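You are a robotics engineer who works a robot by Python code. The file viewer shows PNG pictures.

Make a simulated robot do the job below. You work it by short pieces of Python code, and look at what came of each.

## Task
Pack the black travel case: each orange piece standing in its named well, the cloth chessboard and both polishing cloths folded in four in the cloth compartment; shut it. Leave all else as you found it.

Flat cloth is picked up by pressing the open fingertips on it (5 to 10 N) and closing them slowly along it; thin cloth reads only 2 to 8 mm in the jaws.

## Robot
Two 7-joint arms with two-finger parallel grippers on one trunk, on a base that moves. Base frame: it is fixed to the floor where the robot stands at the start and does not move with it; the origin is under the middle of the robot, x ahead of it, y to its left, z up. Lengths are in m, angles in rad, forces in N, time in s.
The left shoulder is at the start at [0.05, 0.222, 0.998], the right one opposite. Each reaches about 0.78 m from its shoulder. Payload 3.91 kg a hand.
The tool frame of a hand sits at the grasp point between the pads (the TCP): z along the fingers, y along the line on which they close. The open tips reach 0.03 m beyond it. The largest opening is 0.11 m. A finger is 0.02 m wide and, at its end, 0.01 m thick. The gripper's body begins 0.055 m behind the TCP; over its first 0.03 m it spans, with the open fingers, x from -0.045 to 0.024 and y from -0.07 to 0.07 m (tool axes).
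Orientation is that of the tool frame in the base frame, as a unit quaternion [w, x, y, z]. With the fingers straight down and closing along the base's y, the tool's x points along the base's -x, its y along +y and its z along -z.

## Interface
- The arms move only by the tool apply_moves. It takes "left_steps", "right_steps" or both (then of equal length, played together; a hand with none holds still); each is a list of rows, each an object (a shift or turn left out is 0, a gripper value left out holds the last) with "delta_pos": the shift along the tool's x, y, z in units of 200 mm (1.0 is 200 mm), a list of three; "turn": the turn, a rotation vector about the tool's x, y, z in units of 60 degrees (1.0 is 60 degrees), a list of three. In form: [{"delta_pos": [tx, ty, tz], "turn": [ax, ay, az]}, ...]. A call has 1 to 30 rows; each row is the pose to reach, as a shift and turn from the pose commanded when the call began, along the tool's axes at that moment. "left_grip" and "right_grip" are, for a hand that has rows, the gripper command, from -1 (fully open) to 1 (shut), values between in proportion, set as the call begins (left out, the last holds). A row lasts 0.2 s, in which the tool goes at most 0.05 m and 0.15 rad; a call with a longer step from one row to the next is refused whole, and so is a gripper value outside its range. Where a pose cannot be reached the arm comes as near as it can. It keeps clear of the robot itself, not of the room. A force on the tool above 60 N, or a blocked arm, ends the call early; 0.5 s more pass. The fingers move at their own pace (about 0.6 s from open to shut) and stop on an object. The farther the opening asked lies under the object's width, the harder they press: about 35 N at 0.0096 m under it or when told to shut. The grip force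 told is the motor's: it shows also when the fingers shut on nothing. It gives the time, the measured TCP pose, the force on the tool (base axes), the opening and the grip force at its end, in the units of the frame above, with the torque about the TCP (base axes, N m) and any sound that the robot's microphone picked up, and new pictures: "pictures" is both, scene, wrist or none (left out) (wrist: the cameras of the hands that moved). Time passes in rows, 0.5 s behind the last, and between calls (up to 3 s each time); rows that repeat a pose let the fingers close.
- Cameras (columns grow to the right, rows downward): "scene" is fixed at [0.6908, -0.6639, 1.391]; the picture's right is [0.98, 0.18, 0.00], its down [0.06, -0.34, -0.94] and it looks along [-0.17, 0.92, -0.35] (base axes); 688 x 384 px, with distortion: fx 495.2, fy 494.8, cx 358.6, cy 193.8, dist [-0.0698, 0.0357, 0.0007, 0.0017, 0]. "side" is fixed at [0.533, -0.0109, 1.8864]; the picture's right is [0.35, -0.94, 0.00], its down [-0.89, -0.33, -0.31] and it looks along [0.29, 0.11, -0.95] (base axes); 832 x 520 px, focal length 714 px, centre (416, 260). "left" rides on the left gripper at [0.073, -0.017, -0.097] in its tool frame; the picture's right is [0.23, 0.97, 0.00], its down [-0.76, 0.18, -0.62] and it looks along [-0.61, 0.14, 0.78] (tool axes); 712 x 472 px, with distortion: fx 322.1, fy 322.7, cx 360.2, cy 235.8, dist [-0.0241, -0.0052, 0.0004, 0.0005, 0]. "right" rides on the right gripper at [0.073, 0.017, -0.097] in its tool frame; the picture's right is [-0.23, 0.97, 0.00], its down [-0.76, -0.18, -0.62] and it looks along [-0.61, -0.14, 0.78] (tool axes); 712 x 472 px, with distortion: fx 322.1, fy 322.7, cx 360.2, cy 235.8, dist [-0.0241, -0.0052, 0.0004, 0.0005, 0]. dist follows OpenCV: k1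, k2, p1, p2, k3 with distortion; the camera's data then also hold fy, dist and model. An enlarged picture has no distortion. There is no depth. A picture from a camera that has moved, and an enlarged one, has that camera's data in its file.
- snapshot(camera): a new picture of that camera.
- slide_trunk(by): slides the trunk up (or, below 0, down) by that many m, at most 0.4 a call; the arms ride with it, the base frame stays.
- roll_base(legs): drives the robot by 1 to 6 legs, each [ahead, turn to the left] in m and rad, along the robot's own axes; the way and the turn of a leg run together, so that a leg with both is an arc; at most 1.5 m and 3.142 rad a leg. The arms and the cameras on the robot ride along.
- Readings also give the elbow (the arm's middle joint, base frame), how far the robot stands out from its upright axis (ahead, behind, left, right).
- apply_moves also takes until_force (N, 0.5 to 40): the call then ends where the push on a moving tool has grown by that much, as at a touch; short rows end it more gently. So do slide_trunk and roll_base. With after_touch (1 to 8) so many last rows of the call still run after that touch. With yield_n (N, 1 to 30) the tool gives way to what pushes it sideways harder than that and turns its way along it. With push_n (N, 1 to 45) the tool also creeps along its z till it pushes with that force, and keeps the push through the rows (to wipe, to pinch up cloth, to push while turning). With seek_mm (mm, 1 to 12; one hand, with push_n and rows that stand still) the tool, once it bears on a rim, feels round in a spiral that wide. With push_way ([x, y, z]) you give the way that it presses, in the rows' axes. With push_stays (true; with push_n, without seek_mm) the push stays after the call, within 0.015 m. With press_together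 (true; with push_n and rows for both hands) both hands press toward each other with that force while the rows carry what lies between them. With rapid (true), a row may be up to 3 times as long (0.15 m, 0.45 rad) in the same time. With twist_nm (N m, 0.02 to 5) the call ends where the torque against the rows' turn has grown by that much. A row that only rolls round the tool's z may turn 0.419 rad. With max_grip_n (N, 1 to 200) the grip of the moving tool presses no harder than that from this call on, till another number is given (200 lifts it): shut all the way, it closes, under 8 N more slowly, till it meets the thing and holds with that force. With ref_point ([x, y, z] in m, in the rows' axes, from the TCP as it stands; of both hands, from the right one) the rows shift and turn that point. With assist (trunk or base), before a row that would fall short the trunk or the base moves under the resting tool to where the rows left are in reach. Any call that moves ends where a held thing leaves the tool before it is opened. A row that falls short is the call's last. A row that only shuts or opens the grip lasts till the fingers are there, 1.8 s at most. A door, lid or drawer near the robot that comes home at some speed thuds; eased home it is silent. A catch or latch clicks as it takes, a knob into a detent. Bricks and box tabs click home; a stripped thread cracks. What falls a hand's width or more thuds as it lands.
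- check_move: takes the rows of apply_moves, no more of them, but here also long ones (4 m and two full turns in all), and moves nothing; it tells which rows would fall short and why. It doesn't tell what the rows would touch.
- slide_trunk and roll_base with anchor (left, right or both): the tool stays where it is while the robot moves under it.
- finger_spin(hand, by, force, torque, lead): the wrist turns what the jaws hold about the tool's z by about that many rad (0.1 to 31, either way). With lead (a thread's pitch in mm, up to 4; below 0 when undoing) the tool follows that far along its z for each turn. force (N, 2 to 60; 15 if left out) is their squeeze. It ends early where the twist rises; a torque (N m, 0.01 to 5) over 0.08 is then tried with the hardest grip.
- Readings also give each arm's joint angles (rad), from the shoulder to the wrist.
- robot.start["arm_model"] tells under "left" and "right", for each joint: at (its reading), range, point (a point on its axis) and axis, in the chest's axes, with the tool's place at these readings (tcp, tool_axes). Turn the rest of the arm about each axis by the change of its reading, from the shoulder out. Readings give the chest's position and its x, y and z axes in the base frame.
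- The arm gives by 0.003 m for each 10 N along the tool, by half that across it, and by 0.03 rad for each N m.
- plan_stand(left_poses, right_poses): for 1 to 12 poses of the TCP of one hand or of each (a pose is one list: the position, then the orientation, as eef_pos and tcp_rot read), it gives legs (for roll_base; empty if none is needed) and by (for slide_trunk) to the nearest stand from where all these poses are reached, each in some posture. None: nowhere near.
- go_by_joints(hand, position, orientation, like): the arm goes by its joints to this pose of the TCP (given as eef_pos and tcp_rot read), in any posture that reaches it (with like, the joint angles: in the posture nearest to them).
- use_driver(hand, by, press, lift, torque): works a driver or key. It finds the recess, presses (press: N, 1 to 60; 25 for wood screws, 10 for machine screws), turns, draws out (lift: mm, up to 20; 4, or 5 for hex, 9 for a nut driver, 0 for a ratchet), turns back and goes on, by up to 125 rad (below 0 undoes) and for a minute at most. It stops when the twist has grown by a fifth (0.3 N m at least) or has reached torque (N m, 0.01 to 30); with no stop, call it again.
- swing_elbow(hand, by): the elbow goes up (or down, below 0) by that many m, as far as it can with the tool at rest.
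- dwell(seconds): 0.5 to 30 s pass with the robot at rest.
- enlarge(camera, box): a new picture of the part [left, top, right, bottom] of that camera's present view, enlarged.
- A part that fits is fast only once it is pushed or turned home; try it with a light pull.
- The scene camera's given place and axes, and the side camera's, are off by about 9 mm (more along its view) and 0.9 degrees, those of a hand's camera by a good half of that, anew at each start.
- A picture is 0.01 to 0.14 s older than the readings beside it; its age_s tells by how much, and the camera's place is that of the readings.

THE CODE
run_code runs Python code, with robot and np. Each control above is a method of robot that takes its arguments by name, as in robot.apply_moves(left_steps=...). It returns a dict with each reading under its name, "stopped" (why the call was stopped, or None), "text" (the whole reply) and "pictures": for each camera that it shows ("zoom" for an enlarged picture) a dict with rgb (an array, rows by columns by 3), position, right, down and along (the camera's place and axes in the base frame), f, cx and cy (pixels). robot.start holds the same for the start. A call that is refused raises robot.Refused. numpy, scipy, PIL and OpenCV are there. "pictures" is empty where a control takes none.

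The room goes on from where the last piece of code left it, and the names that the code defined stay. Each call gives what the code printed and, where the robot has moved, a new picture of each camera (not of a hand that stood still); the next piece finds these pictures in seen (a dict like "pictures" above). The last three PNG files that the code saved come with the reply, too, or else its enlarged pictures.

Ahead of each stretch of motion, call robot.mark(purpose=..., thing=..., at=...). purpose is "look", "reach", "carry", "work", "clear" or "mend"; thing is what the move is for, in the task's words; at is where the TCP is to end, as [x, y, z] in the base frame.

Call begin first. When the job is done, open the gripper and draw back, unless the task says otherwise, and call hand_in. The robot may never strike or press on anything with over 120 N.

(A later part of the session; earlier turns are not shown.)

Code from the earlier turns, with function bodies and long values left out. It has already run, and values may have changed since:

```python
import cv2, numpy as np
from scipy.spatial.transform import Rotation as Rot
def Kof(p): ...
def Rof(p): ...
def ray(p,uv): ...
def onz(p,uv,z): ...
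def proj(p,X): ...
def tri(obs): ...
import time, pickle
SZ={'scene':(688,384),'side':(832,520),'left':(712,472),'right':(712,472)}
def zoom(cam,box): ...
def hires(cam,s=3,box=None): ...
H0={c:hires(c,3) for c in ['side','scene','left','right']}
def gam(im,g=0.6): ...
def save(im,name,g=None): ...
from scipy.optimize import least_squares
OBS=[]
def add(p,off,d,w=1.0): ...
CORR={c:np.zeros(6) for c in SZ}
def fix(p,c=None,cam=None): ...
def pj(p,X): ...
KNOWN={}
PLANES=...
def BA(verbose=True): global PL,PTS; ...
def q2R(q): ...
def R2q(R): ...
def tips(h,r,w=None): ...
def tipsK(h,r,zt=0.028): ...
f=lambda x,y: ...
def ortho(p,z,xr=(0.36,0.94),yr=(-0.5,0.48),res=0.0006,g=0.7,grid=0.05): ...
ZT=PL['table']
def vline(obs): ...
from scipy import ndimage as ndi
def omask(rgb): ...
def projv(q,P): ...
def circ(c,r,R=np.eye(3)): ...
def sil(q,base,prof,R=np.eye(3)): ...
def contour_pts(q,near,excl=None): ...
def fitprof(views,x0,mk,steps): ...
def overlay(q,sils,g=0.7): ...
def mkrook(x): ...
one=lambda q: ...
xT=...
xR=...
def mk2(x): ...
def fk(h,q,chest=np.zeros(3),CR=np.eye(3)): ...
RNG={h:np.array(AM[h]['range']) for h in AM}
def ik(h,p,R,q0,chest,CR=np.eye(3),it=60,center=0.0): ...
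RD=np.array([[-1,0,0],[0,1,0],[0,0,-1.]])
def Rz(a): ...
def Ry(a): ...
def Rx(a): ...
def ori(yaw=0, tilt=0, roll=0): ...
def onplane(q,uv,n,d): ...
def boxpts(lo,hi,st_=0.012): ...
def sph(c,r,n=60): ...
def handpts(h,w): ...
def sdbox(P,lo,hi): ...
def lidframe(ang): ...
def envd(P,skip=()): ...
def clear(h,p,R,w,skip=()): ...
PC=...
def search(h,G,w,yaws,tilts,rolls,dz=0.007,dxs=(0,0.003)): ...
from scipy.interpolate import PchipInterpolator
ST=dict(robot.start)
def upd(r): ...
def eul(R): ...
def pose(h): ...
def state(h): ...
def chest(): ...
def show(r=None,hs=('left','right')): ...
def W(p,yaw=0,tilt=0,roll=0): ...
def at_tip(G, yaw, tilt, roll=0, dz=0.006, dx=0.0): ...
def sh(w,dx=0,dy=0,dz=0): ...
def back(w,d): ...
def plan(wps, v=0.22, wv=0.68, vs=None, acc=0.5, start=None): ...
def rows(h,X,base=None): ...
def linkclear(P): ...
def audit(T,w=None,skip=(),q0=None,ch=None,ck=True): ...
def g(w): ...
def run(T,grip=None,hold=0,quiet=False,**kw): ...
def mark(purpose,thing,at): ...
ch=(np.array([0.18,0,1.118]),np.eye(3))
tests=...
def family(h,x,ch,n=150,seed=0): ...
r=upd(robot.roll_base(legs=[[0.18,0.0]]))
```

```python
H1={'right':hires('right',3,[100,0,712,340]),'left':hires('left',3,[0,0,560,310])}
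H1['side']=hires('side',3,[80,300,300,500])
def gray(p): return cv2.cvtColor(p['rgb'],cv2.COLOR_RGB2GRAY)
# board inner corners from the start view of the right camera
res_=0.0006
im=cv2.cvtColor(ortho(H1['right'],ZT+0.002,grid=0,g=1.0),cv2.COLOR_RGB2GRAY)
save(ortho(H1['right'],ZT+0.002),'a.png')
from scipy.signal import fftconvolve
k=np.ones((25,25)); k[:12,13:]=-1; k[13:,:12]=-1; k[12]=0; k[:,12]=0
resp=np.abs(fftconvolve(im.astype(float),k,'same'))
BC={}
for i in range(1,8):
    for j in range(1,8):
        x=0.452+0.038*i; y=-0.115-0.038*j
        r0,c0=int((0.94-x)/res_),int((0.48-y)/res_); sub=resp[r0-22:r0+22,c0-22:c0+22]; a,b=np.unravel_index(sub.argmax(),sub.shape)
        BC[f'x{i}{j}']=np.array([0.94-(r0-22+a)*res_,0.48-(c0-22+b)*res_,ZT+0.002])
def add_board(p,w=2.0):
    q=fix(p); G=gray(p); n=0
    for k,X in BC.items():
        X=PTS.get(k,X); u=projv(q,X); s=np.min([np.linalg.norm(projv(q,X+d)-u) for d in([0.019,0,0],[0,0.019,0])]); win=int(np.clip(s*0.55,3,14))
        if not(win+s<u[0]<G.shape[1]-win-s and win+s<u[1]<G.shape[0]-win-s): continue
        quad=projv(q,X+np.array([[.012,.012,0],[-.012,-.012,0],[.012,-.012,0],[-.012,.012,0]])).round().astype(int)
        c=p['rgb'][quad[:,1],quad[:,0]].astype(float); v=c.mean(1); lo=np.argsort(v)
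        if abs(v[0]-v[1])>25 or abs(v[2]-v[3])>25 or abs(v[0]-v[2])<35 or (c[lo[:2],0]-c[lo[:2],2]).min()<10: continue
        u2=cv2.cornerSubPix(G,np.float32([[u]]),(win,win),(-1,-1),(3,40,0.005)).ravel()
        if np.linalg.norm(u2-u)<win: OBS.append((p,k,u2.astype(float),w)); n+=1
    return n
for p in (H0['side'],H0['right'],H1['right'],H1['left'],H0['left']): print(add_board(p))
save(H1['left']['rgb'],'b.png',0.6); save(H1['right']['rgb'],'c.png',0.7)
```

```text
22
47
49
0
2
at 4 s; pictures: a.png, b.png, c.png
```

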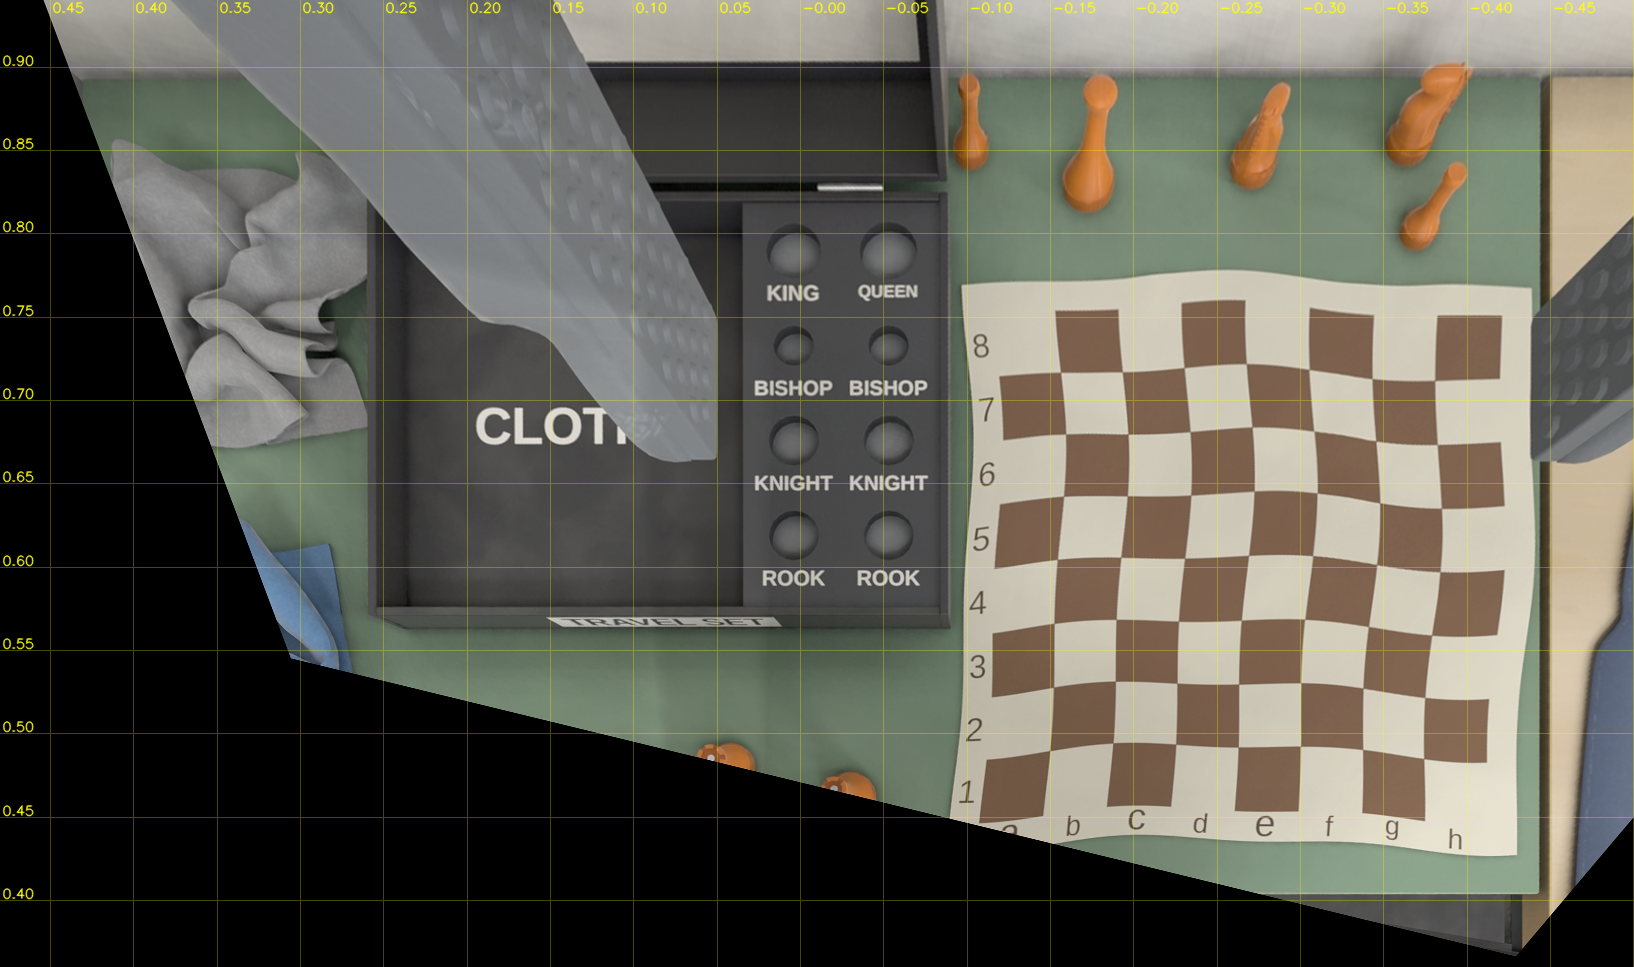

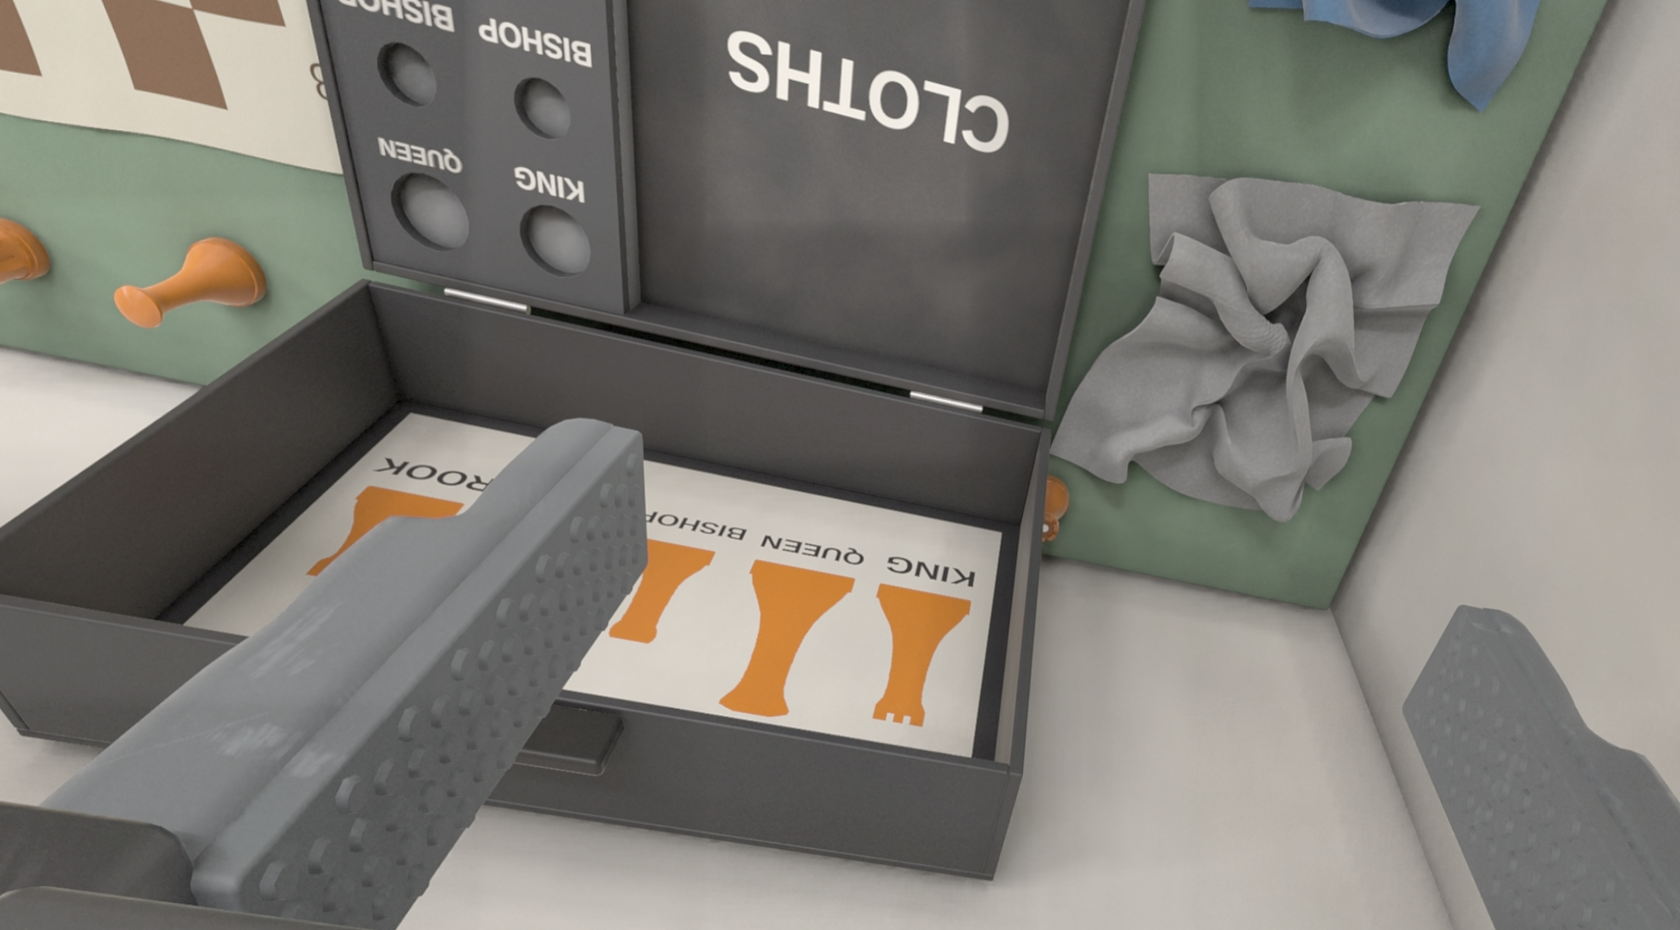

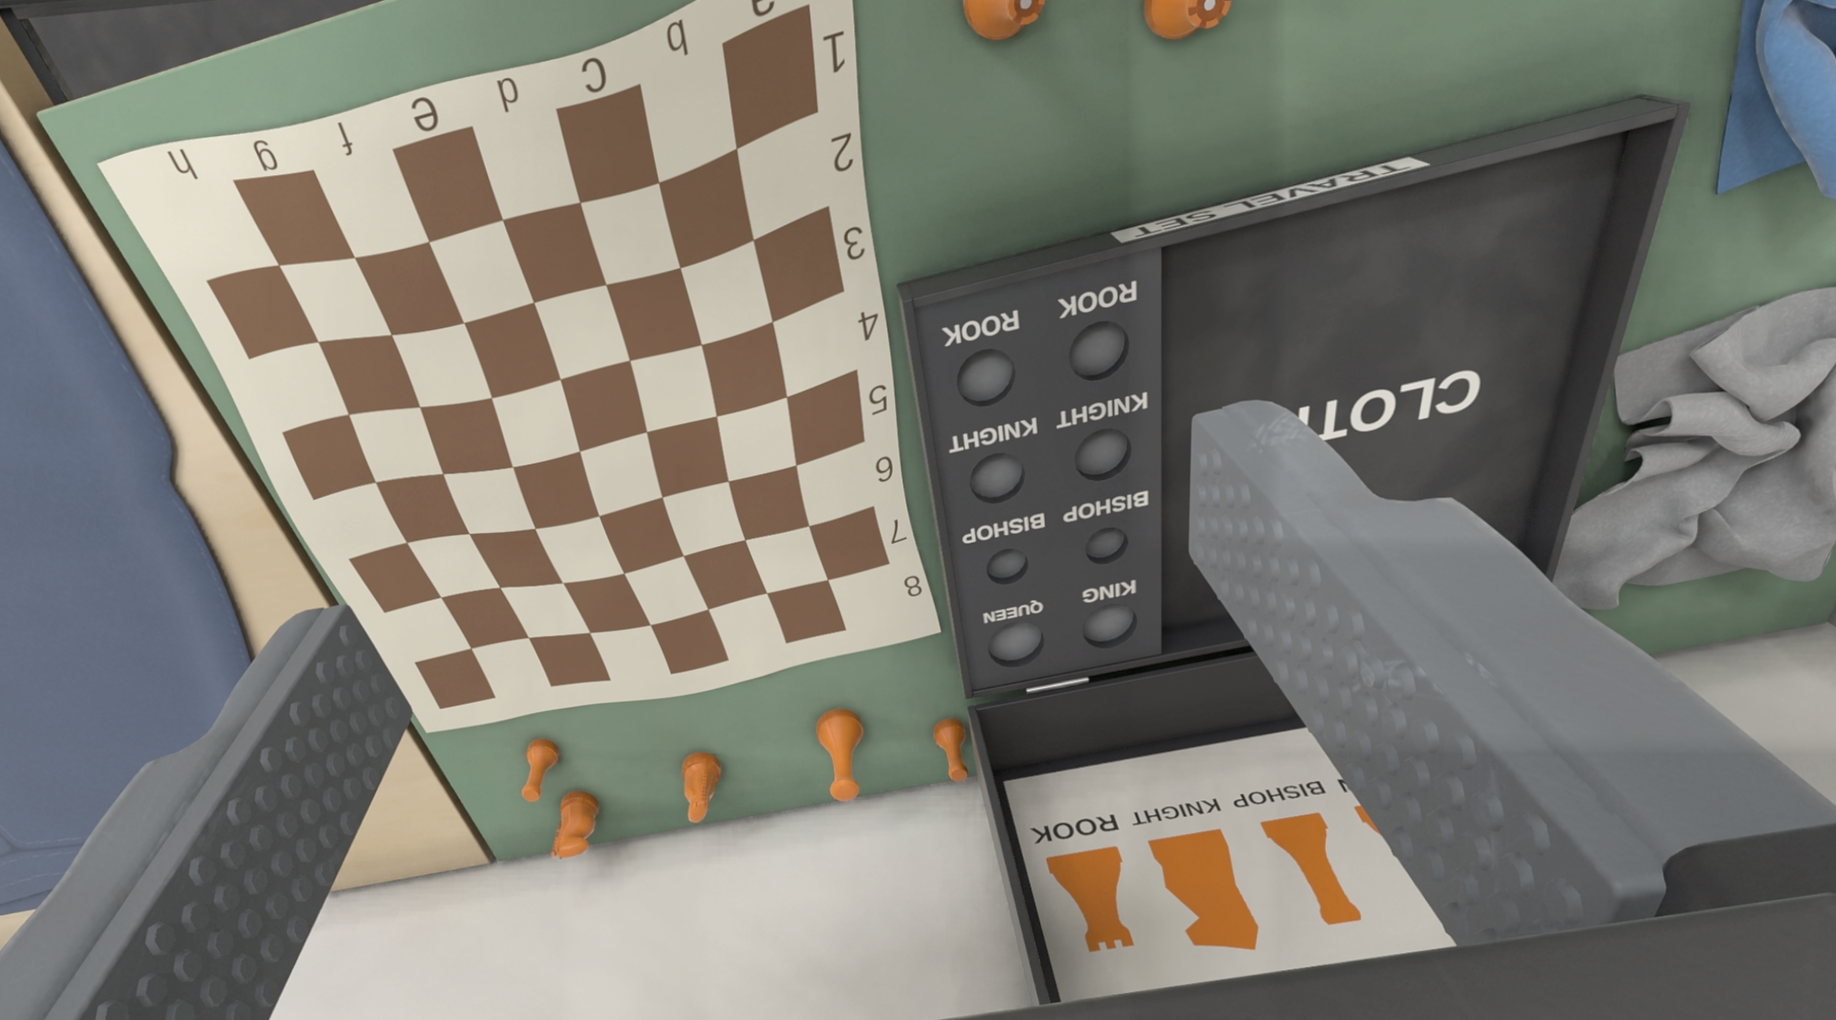

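```python
from scipy.sparse import lil_matrix
WR=dict(wK=0.0152,wQ=0.016,wB1=0.0113,wB2=0.0113,wN1=0.0140,wN2=0.0140,wR1=0.0141,wR2=0.0141)
def find_well(q,k,tol=0.002,c=None):
    c=np.array(PTS[k] if c is None else c); c[2]=PL['wells']; G=ndi.gaussian_filter(q['rgb'].astype(np.float32).mean(2),1.0); om=ndi.binary_dilation(omask(q['rgb']),iterations=4)
    th=np.linspace(0,2*np.pi,120,endpoint=False); U=np.stack([np.cos(th),np.sin(th),0*th],-1)
    for tl in (tol,0.0009):
        rr=WR[k]+np.linspace(-tl,tl,41)
        uv=projv(q,c+U[:,None]*rr[None,:,None])
        if uv.min()<2 or uv[...,0].max()>G.shape[1]-3 or uv[...,1].max()>G.shape[0]-3: return None
        I=ndi.map_coordinates(G,[uv[...,1],uv[...,0]],order=1); bad=om[uv[...,1].astype(int),uv[...,0].astype(int)].any(1)
        D=np.abs(np.gradient(np.log(I+5),axis=1)); j=D[:,2:-2].argmax(1)+2; s=D[np.arange(120),j]*(~bad)
        P=c[:2]+U[:,:2]*rr[j][:,None]; ok=s>np.percentile(s,80)*0.25
        if ok.sum()<40: return None
        f=least_squares(lambda x:np.r_[(np.linalg.norm(P[ok]-x[:2],axis=1)-x[2])/0.00015,(x[2]-WR[k])/0.0002],[*c[:2],WR[k]],loss='cauchy',x_scale=0.001)
        c[:2]=f.x[:2]
    inl=np.abs(f.fun[:-1])<2
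    return c,f.x[2],int(inl.sum())
def add_wells(p,ks=None,w=2.0,mininl=65,pr=True):
    q=fix(p)
    for k in (ks or WR):
        f=find_well(q,k)
        if f is None or f[2]<mininl: continue
        for i in [i for i,o in enumerate(OBS) if o[0] is p and o[1]==k][::-1]: OBS.pop(i)
        OBS.append((p,k,projv(q,f[0]),w))
        if pr: print(p['cam'],k,((f[0]-PTS[k])[:2]*1000).round(2),round(f[1]*1000,2),f[2],end=' | ')
    if pr: print()
PERT={}
_fix0=fix
def fix(p,c=None,cam=None):
    if c is None: c=CORR[cam or p['cam']]+PERT.get(tuple(np.round(p['position'],4)),0)
    return _fix0(p,c,cam)
def BA(verbose=True):
    global PTS,PL
    cnt={}
    for o in OBS: cnt[o[1]]=cnt.get(o[1],0)+1
    inpl={n for _,l,_ in PLANES for n in l}
    names=[n for n in sorted(cnt) if cnt[n]>=2 or n in inpl or n in KNOWN]; idx={n:i for i,n in enumerate(names)}
    obs=[o for o in OBS if o[1] in idx]; cams=list(SZ); pl=sorted({a for a,_,_ in PLANES})
    key=lambda p:tuple(np.round(p['position'],4))
    hk=sorted({key(o[0]) for o in obs if o[0]['cam'] in('left','right')}); hi={k:i for i,k in enumerate(hk)}
    X0=[PTS[n] if n in PTS else BC[n] if n in BC else KNOWN[n][0] if n in KNOWN else tri([(fix(o[0]),o[2]) for o in obs if o[1]==n])[0] for n in names]
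    nP=24+6*len(hk); nX=nP+3*len(names)
    x0=np.r_[np.concatenate([CORR[c] for c in cams]),np.concatenate([PERT.get(k,np.zeros(6)) for k in hk]),np.ravel(X0),[PL.get(a,0.85) for a in pl]]
    groups={}
    for o in obs: groups.setdefault((id(o[0]),'tip' in o[1]),[]).append(o)
    GG=[(l[0][0],tp,np.array([idx[o[1]] for o in l]),np.array([o[2] for o in l]),np.array([o[3] for o in l])[:,None],l) for (i,tp),l in groups.items()]
    pli=[(idx[n],pl.index(a),dz,(0.001 if dz else 0.0003)) for a,l,dz in PLANES for n in l if n in idx]; pli=np.array(pli)
    kn=[(idx[n],P,s) for n,(P,s) in KNOWN.items() if n in idx]
    sc_=np.concatenate([[np.radians(0.6)]*3+[0.005,0.005,0.012] if c in('side','scene') else [np.radians(0.35)]*3+[0.003,0.003,0.010] for c in cams]+[[np.radians(0.06)]*3+[0.0005]*3]*len(hk))
    def res(x):
        X=x[nP:nX].reshape(-1,3); r=[]
        for p,tp,ii,uv,w,l in GG:
            ci=cams.index(p['cam']); c=x[6*ci:6*ci+6]
            if ci>=2 and not tp: j=hi[key(p)]; c=c+x[24+6*j:30+6*j]
            r.append(((projv(_fix0(p,c),X[ii])-uv)/2*w).ravel())
        r.append(x[:nP]/sc_); r.append((X[pli[:,0].astype(int),2]-x[nX:][pli[:,1].astype(int)]-pli[:,2])/pli[:,3])
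        for i,P,s in kn: r.append((X[i]-P)/s)
        return np.concatenate(r)
    m=len(res(x0)); Sp=lil_matrix((m,len(x0)),dtype=int); r0=0
    for p,tp,ii,uv,w,l in GG:
        ci=cams.index(p['cam'])
        for i in ii:
            Sp[r0:r0+2,6*ci:6*ci+6]=1; Sp[r0:r0+2,nP+3*i:nP+3*i+3]=1
            if ci>=2 and not tp: j=hi[key(p)]; Sp[r0:r0+2,24+6*j:30+6*j]=1
            r0+=2
    nob=r0
    for i in range(nP): Sp[r0,i]=1; r0+=1
    for a in pli: Sp[r0,nP+3*int(a[0])+2]=1; Sp[r0,nX+int(a[1])]=1; r0+=1
    for i,P,s in kn: Sp[r0:r0+3,nP+3*i:nP+3*i+3]=1; r0+=3
    from scipy.optimize._numdiff import approx_derivative, group_columns
    Sp=Sp.tocsr(); gr=group_columns(Sp); x=x0.copy()
    for it in range(7):
        r=res(x); J=approx_derivative(res,x,method='2-point',abs_step=1e-7,sparsity=(Sp,gr),f0=r).toarray()
        w=np.ones(m); w[:nob]=1/np.sqrt(1+(r[:nob]/1.5)**2)
        Hm=(J*w[:,None]).T@J; x=x-np.linalg.solve(Hm+1e-3*np.eye(len(x)),(J*w[:,None]).T@r)
    for i,c in enumerate(cams): CORR[c]=x[6*i:6*i+6]
    for k,j in hi.items(): PERT[k]=x[24+6*j:30+6*j]
    PTS=dict(zip(names,x[nP:nX].reshape(-1,3))); PL=dict(zip(pl,x[nX:]))
    r=res(x)[:nob].reshape(-1,2); ol=[o for gI in GG for o in gI[5]]
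    if verbose:
        print('rms(norm)',round(float(np.sqrt((r**2).mean())),2),{k:round(float(v),4) for k,v in PL.items()})
        for c in cams: print(c,np.degrees(CORR[c][:3]).round(2),(CORR[c][3:]*1000).round(1),end='; ')
        print('\nout',[(o[0]['cam'],o[1],e.round(1).tolist()) for o,e in zip(ol,r) if np.abs(e).max()>3])
        print('pert',[ (np.degrees(np.linalg.norm(v[:3])).round(2).item(),(np.linalg.norm(v[3:])*1000).round(1).item()) for v in PERT.values()])
PLANES.append(('table',list(BC),0.002))
add(H1['left'],(0,0),dict(tFL=(1329,607),g1=(1480,206),g2=(1149,174),b8a=(228,108),b8b=(136,90),hg1a=(982,409),hg1b=(910,395),lBL=(993,878),lFL=(1023,772),cFR=(364,268),cFL=(1054,419),a7a=(286,25)))
add(H1['right'],(0,0),dict(tNR=(37,116),h1=(97,162),a8=(941,632),h8=(427,732),b8a=(846,629),b8b=(785,643),h8a=(495,698),h8b=(440,708),bl1=(1717,194),tall1=(1026,3),rook1=(1209,4),tFR=(496,861),cFR=(968,698),cNL=(1688,108)))
for p in (H0['side'],H0['scene'],H0['right'],H0['left'],H1['right'],H1['left']): add_wells(p)
t=time.time(); BA(); print(time.time()-t)
for k in list(WR)+['tall1','rook1','lFL','cFR','tFL']: print(k,PTS[k])
```

```text
side wK [-0.58  0.39] 14.56 77 | side wQ [-0.24 -0.06] 15.78 75 | side wB1 [-0.15 -0.08] 11.03 77 | side wB2 [-0.14  0.23] 11.05 93 | side wN1 [ 0.18 -0.14] 13.89 76 | side wN2 [0.22 0.39] 13.91 88 | side wR2 [0.15 0.51] 13.87 83 | 
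scene wK [-0.26 -0.06] 15.14 79 | scene wB1 [-0.45 -0.18] 10.9 81 | scene wN1 [-0.19 -0.28] 13.81 83 | scene wN2 [-0.14  0.06] 13.76 79 | scene wR1 [-0.45  0.15] 13.69 78 | scene wR2 [-0.29  0.4 ] 13.71 78 | 
right wB1 [1.2  0.02] 11.01 72 | right wB2 [1.33 0.06] 11.05 76 | right wN1 [ 1.19 -0.25] 13.84 80 | right wN2 [1.48 0.02] 13.81 72 | right wR1 [ 0.79 -0.1 ] 13.74 91 | right wR2 [1.01 0.05] 13.8 92 | 
left wN1 [ 0.96 -0.61] 13.97 80 | left wN2 [ 0.85 -0.54] 13.94 86 | left wR1 [ 0.5  -0.11] 13.88 95 | left wR2 [ 0.52 -0.08] 13.92 93 | 
right wB1 [ 1.82 -0.33] 11.08 98 | right wB2 [ 1.95 -0.15] 11.05 98 | right wN1 [ 1.95 -0.58] 13.89 104 | right wR1 [ 1.65 -0.42] 13.8 104 | right wR2 [ 1.34 -0.22] 13.99 92 | 
left wK [ 2.12 -0.44] 15.25 78 | left wQ [ 1.58 -0.77] 16.04 87 | left wB1 [ 1.59 -0.71] 11.07 80 | left wB2 [ 1.37 -0.79] 11.08 83 | 
rms(norm) 0.33 {'rim': 0.8821, 'table': 0.8511, 'wells': 0.881}
scene [-0.21 -0.5  -0.63] [ 5.3 -4.   3.5]; side [ 0.05 -0.44  0.24] [ 0.6  1.4 -6.8]; left [0.42 0.15 0.06] [ 2.1 -1.5 11.4]; right [ 0.41 -0.06  0.35] [ 1.4 -1.7 16.1]; 
out [('side', 'cFL', [-3.4, -1.2])]
pert [(0.01, 0.2), (0.02, 0.2), (0.01, 0.1), (0.02, 0.2)]
0.19462180137634277
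wK [ 0.769  -0.0022  0.8809]
wQ [ 0.7692 -0.0563  0.881 ]
wB1 [ 0.7153 -0.0023  0.881 ]
wB2 [ 0.7152 -0.0562  0.881 ]
wN1 [ 0.6614 -0.0022  0.881 ]
wN2 [ 0.6613 -0.0561  0.881 ]
wR1 [ 0.6075 -0.0022  0.881 ]
wR2 [ 0.6074 -0.0561  0.881 ]
tall1 [ 0.461  -0.0301  0.9081]
rook1 [0.4794 0.0417 0.8915]
lFL [0.8295 0.2391 1.1218]
cFR [ 0.8006 -0.0895  0.8822]
tFL [0.8952 0.436  0.8511]
at 4 s; pictures: none, as the robot has not moved
```

```python
ZT=PL['table']; PC['king']=PTS['tall1'][:2]; PC['rook1']=PTS['rook1'][:2]
gk=at_tip([*PC['king'],ZT+0.054],25,15,dz=0.009); hov=back(gk,0.08)
c,CR=chest(); q,e=ik('right',hov[:3],ori(*hov[3:]),[2.2,0.3,-1.9,2.3,1.5,-0.9,1.2],c,CR); P=fk('right',q,c,CR)[2]; print(hov,q,e,P[3])
q0=np.array(ST['right_joint angles'])
for s in np.linspace(0,1,9):
    t,R,P,A=fk('right',q0+(q-q0)*s,c,CR); print(t.round(3),R[:,2].round(2),clear('right',t,R,0.11))
```

```text
[ 0.4376 -0.041   1.0017 25.     15.      0.    ] [ 2.3116  0.4002 -1.8628  2.4235  1.7901 -1.0749  1.4938] 3.169220777366473e-06 [ 0.4346 -0.3216  1.3037]
[ 0.488 -0.134  1.265] [ 0.  0. -1.] {'f': ('lid', 0.348), 'b': ('lid', 0.3555)}
[ 0.461 -0.043  1.243] [-0.16  0.36 -0.92] {'f': ('case', 0.3373), 'b': ('lid', 0.3496)}
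[0.433 0.031 1.247] [-0.3   0.65 -0.7 ] {'f': ('leftwall', 0.3478), 'b': ('lid', 0.3503)}
[0.428 0.085 1.261] [-0.29  0.86 -0.42] {'f': ('leftwall', 0.3146), 'b': ('lid', 0.3456)}
[0.449 0.116 1.259] [-0.12  0.96 -0.24] {'f': ('leftwall', 0.2822), 'b': ('lid', 0.3165)}
[0.482 0.123 1.221] [ 0.13  0.96 -0.26] {'f': ('leftwall', 0.2731), 'b': ('lid', 0.2818)}
[0.501 0.099 1.149] [ 0.33  0.82 -0.47] {'f': ('case', 0.2373), 'b': ('case', 0.2456)}
[0.486 0.043 1.065] [ 0.37  0.53 -0.76] {'f': ('case', 0.159), 'b': ('case', 0.2204)}
[ 0.438 -0.041  1.002] [ 0.23  0.11 -0.97] {'f': ('table', 0.12), 'b': ('table', 0.1985)}
at 4 s; pictures: none, as the robot has not moved
```

```python
mark('reach','orange king',gk)
r=upd(robot.go_by_joints(hand='right',position=[float(a) for a in hov[:3]],orientation=R2q(ori(*hov[3:])),like=[float(a) for a in q])); show(r)
```

```text
stopped: None t 8.8 []
left [0.6796 0.2219 1.2784] ytr [-0.2  0.1  0.1] w 0.11 gf 0.0 F [-1.7, -0.4, 0.9] elbow [0.43, 0.266, 1.33] q [2.426, 0.195, -2.372, 0.56, 2.466, -2.016, 0.218]
right [ 0.438  -0.0417  1.002 ] ytr [24.9 15.1  0.1] w 0.11 gf 0.0 F [-1.4, 1.2, 0.9] elbow [0.437, -0.324, 1.299] q [2.297, 0.41, -1.847, 2.426, 1.785, -1.093, 1.496]
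at 9 s; pictures: scene, right, side
```

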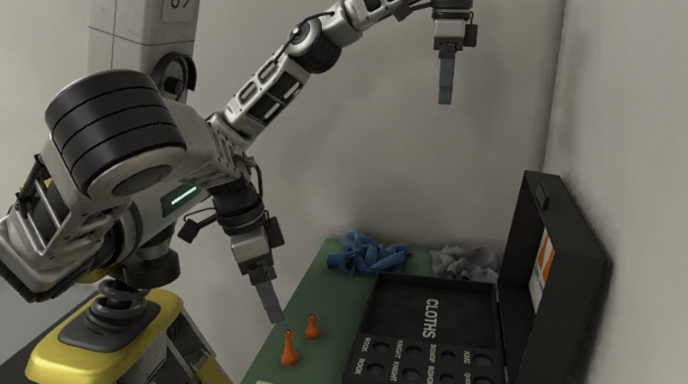

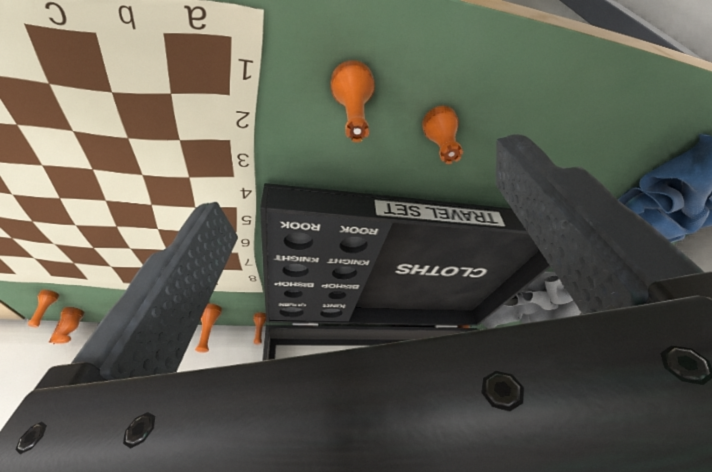

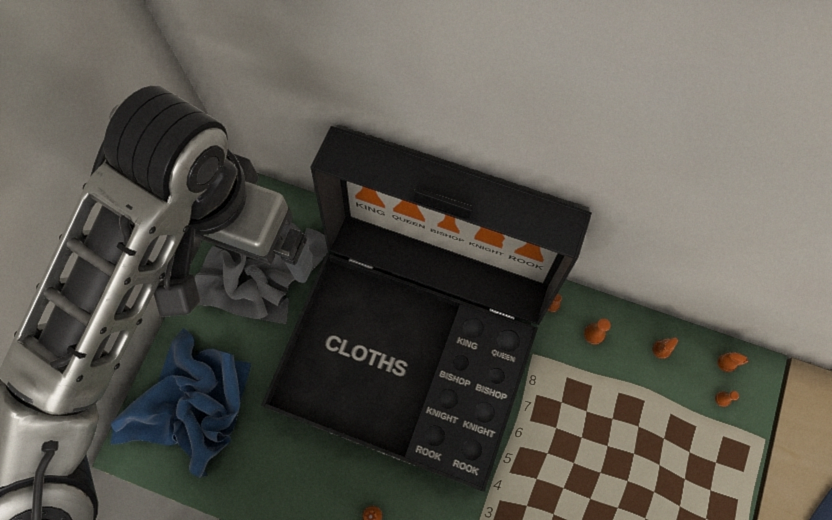

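```python
H2=hires('right',3,[0,0,520,360]); q=fix(H2)
def dot(p,X,rad=25):
    u=projv(fix(p),X); x0,y0=int(u[0]-rad),int(u[1]-rad); s=p['rgb'][y0:y0+2*rad,x0:x0+2*rad].astype(float)
    m=(s[...,2]>0.75*s[...,0])&(s[...,0]>0.9*s[...,1])&(s.mean(2)>100); lab,n=ndi.label(ndi.binary_opening(m))
    l=np.argmax(np.bincount(lab.ravel())[1:])+1; c=ndi.center_of_mass(lab==l); return np.array([c[1]+x0,c[0]+y0]),u
for k in('tall1','rook1'):
    d,u=dot(H2,PTS[k],30); print(k,d,u); OBS.append((H2,k,d,2.0))
print(add_board(H2)); add_wells(H2,mininl=55); BA()
for k in ['wK','wR2','tall1','rook1']: print(k,PTS[k])
q=fix(H2); ZT=PL['table']
xT2=xT.copy(); xT2[:2]=PTS['tall1'][:2]; xR2=xR.copy(); xR2[:2]=PTS['rook1'][:2]
save(overlay(q,[sil(q,*mkrook(xT2)),sil(q,*mkrook(xR2))]),'a.png')
```

```text
tall1 [1071.5296  393.5526] [1071.5033  392.1388]
rook1 [1354.9659  462.0341] [1356.9027  461.0836]
21
right wK [ 0.93 -0.07] 15.03 63 | right wQ [1.25 0.18] 15.86 68 | right wB1 [0.97 0.05] 10.99 72 | right wB2 [1.46 0.04] 11.0 72 | right wN1 [ 0.54 -0.14] 13.92 75 | right wN2 [ 0.85 -0.05] 13.98 84 | right wR1 [ 0.5  -0.14] 13.88 92 | right wR2 [ 0.95 -0.02] 13.89 97 | 
rms(norm) 0.32 {'rim': 0.8821, 'table': 0.851, 'wells': 0.881}
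scene [-0.23 -0.48 -0.64] [ 5.2 -4.3  3.3]; side [ 0.08 -0.43  0.26] [ 0.5  1.6 -7.1]; left [0.39 0.15 0.08] [ 2.1 -1.6 11.4]; right [ 0.42 -0.06  0.39] [ 1.4 -1.7 15.9]; 
out [('side', 'cFL', [-3.4, -1.2])]
pert [(0.02, 0.2), (0.01, 0.1), (0.01, 0.1), (0.02, 0.2), (0.04, 0.3)]
wK [ 0.7693 -0.0023  0.881 ]
wR2 [ 0.6076 -0.056   0.881 ]
tall1 [ 0.4612 -0.0299  0.9078]
rook1 [0.4796 0.0418 0.8912]
at 9 s; pictures: a.png
```

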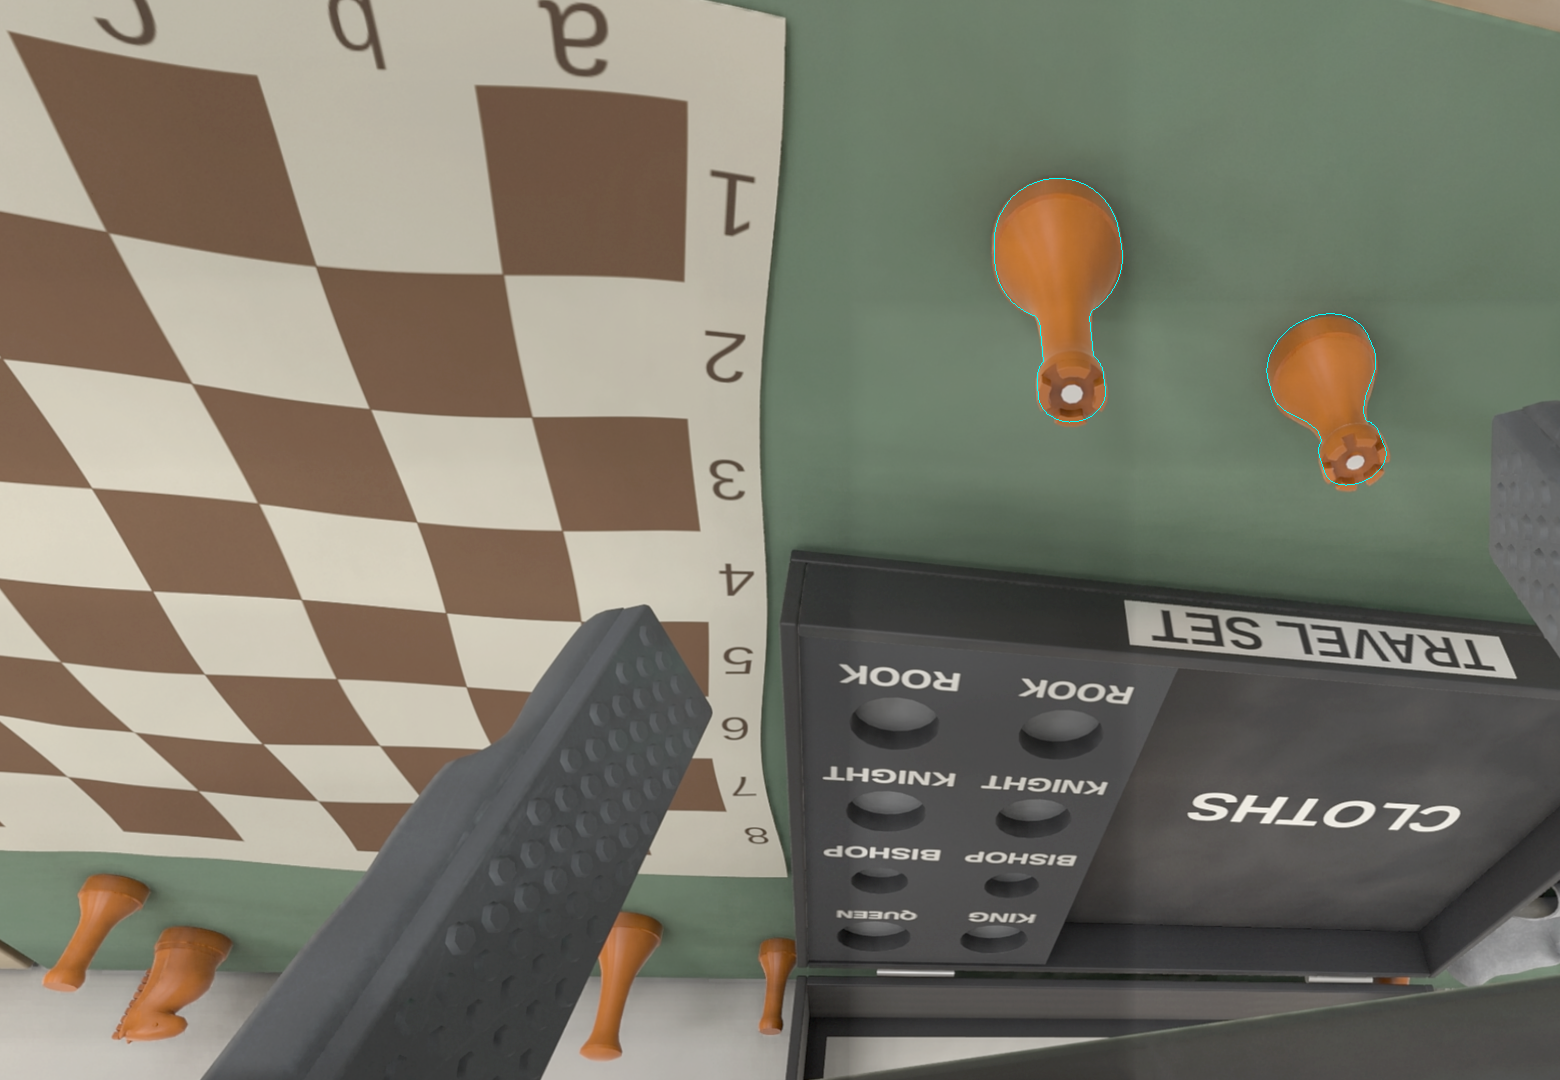

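```python
o,v=ray(q,(894,730)); c=PTS['wR2']; 
a=v[:2]@v[:2]; b=2*(o[:2]-c[:2])@v[:2]; cc=(o[:2]-c[:2])@(o[:2]-c[:2])-0.014**2; s=(-b+np.sqrt(b*b-4*a*cc))/2/a; print('well floor',(o+v*s)[2],'depth',c[2]-(o+v*s)[2])
PC['king']=PTS['tall1'][:2]; PC['rook1']=PTS['rook1'][:2]
gk=at_tip([*PC['king'],ZT+0.055],25,15,dz=0.009)
T=plan({'right':[back(gk,0.025),gk]},vs=[0.12,0.06]); audit(T,0.035)
mark('reach','orange king',gk)
r=run(T,grip={'right':0.032})
z=zoom('right',[250,150,470,300]); z['cam']='right'; save(overlay(fix(z),[sil(fix(z),*mkrook(xT2))]),'a.png')
```

```text
well floor 0.8735214544364278 depth 0.007486214343332742
right 6 rows {'f': ('table', 0.0437), 'b': ('table', 0.1222), 'arm': ('table', 0.208)} ikerr 0.0002 q [ 2.13  0.28 -2.05  2.39  1.45 -0.99  1.65] elbow [ 0.475 -0.288  1.264]
check: every row is in reach
stopped: None t 10.4 []
right [ 0.4561 -0.0314  0.9247] ytr [25.  14.9 -0. ] w 0.0315 gf 0.0 F [-1.3, 0.0, 0.0] elbow [0.477, -0.287, 1.263] q [2.122, 0.274, -2.049, 2.384, 1.442, -0.99, 1.658]
at 10 s; pictures: scene, right, side, a.png
```

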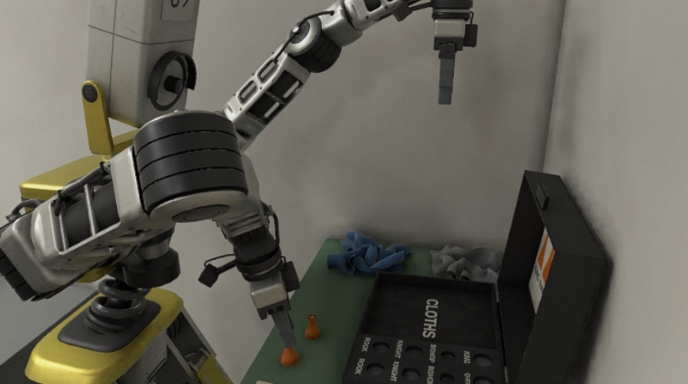

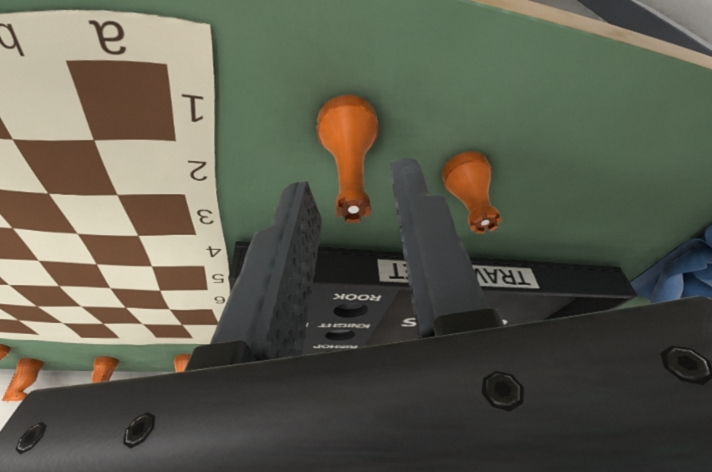

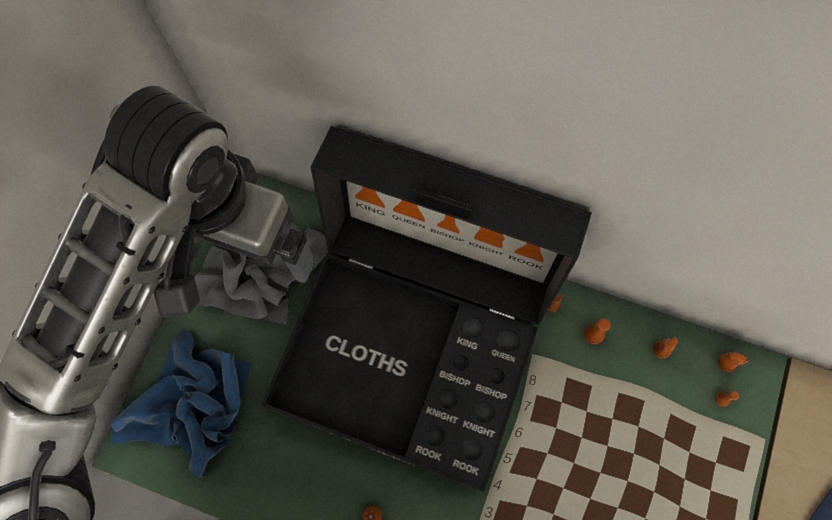

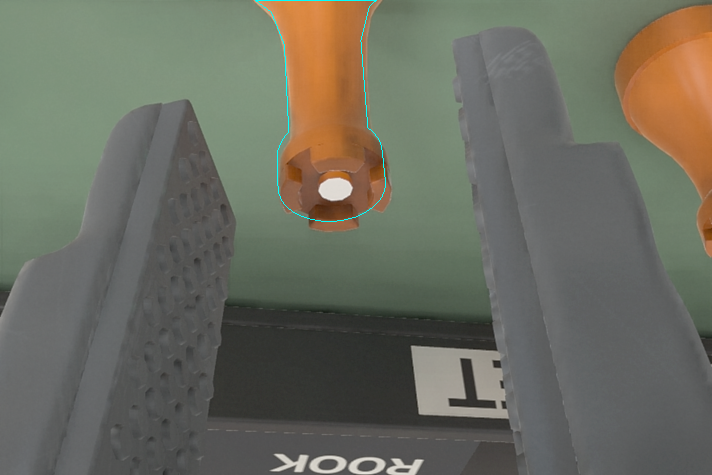

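```python
def intool(h,X):
    p,R=pose(h); return R.T@(np.array(X)-p)
print(intool('right',[*PC['king'],ZT+0.055]))
def grasp(h,w=None,n=10,rows_=2):
    x=state(h) if w is None else w
    return run({h:np.array([x]*rows_)},grip={h:0.0},max_grip_n=n)
r=grasp('right',gk,n=10); print(r['text'])
z=zoom('right',[240,70,460,250]); z['cam']='right'; save(overlay(fix(z),[sil(fix(z),*mkrook(xT2))]),'a.png')
```

```text
[-0.0002 -0.0007  0.0195]
stopped: None t 11.4 []
right [ 0.4568 -0.0318  0.9258] ytr [25.  14.9 -0. ] w 0.0195 gf 0.1 F [0.0, 1.9, 0.9] elbow [0.476, -0.288, 1.264] q [2.124, 0.279, -2.047, 2.384, 1.445, -0.99, 1.653]
time_s: 11.4
left_eef_pos: [0.6796, 0.2219, 1.2784]
left_tcp_rot: [0.001, 0.002, 1.0, 0.001]
left_wrist_force: [0.1, 0.3, 0.9]
left_torque: [0.09, 0.07, 0.07]
left_grip_width: 0.11
left_gripper_force: 0.0
left_joint angles: [2.428, 0.201, -2.372, 0.572, 2.466, -2.009, 0.223]
left_elbow: [0.429, 0.267, 1.332]
right_eef_pos: [0.4568, -0.0318, 0.9258]
right_tcp_rot: [0.127, -0.215, 0.968, 0.028]
right_wrist_force: [0.0, 1.9, 0.9]
right_torque: [-0.32, 0.1, -0.02]
right_grip_width: 0.0195
right_gripper_force: 0.1
right_joint angles: [2.124, 0.279, -2.047, 2.384, 1.445, -0.99, 1.653]
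right_elbow: [0.476, -0.288, 1.264]
right joints allow a turn about the tool's z of: [1.396, -4.538]
trunk travel left (down, up): [-0.36, 0.123]
robot x, y, heading: [0.1747, -0.0008, 0.0]
stands out: [0.55, 0.29, 0.34, 0.36]
chest position: [0.1746, -0.0002, 1.1186]
chest axes: [[1.0, -0.0034, 0.0], [0.0034, 1.0, 0.0], [0.0, 0.0, 1.0]]
at 12 s; pictures: scene, right, side, a.png
```

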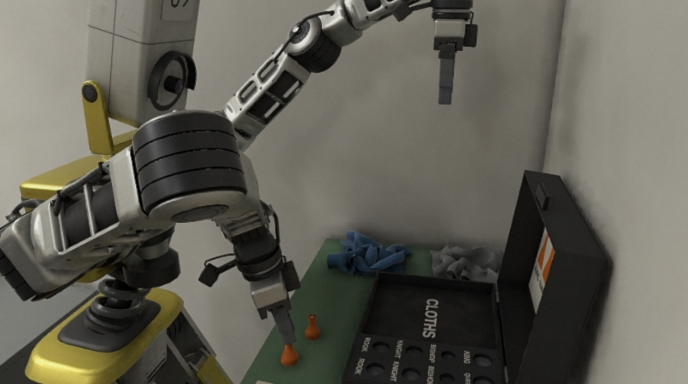

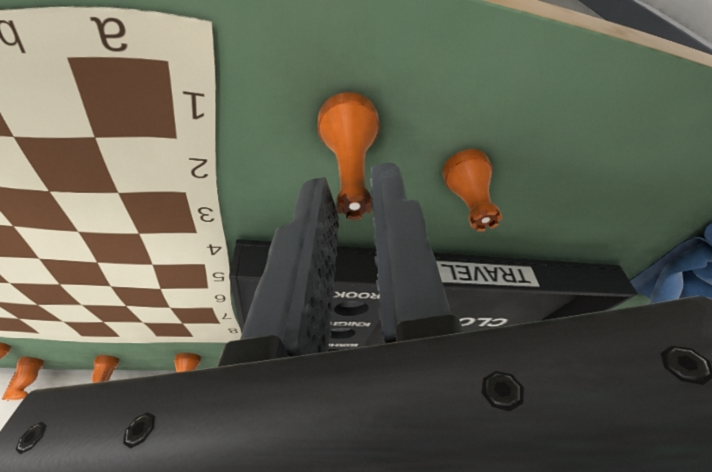

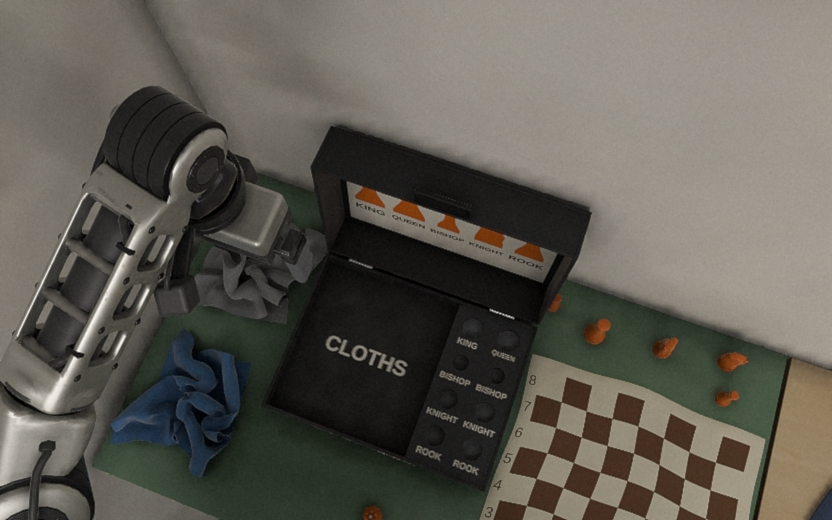

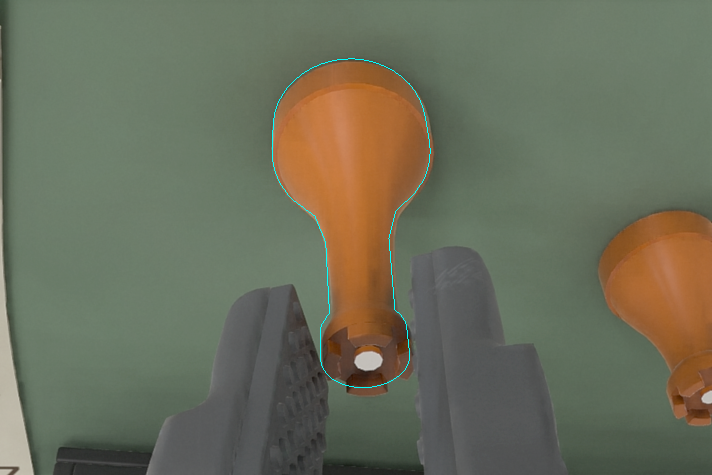

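```python
r=upd(robot.dwell(seconds=0.5)); show(r,('right',))
z=zoom('right',[240,70,460,250]); z['cam']='right'; save(overlay(fix(z),[sil(fix(z),*mkrook(xT2))]),'a.png')
```

```text
stopped: None t 12.3 []
right [ 0.4569 -0.0319  0.9257] ytr [25.  14.9 -0. ] w 0.0126 gf 7.1 F [-0.2, 2.0, 1.2] elbow [0.476, -0.288, 1.264] q [2.124, 0.279, -2.047, 2.384, 1.445, -0.99, 1.651]
at 12 s; pictures: scene, right, side, a.png
```

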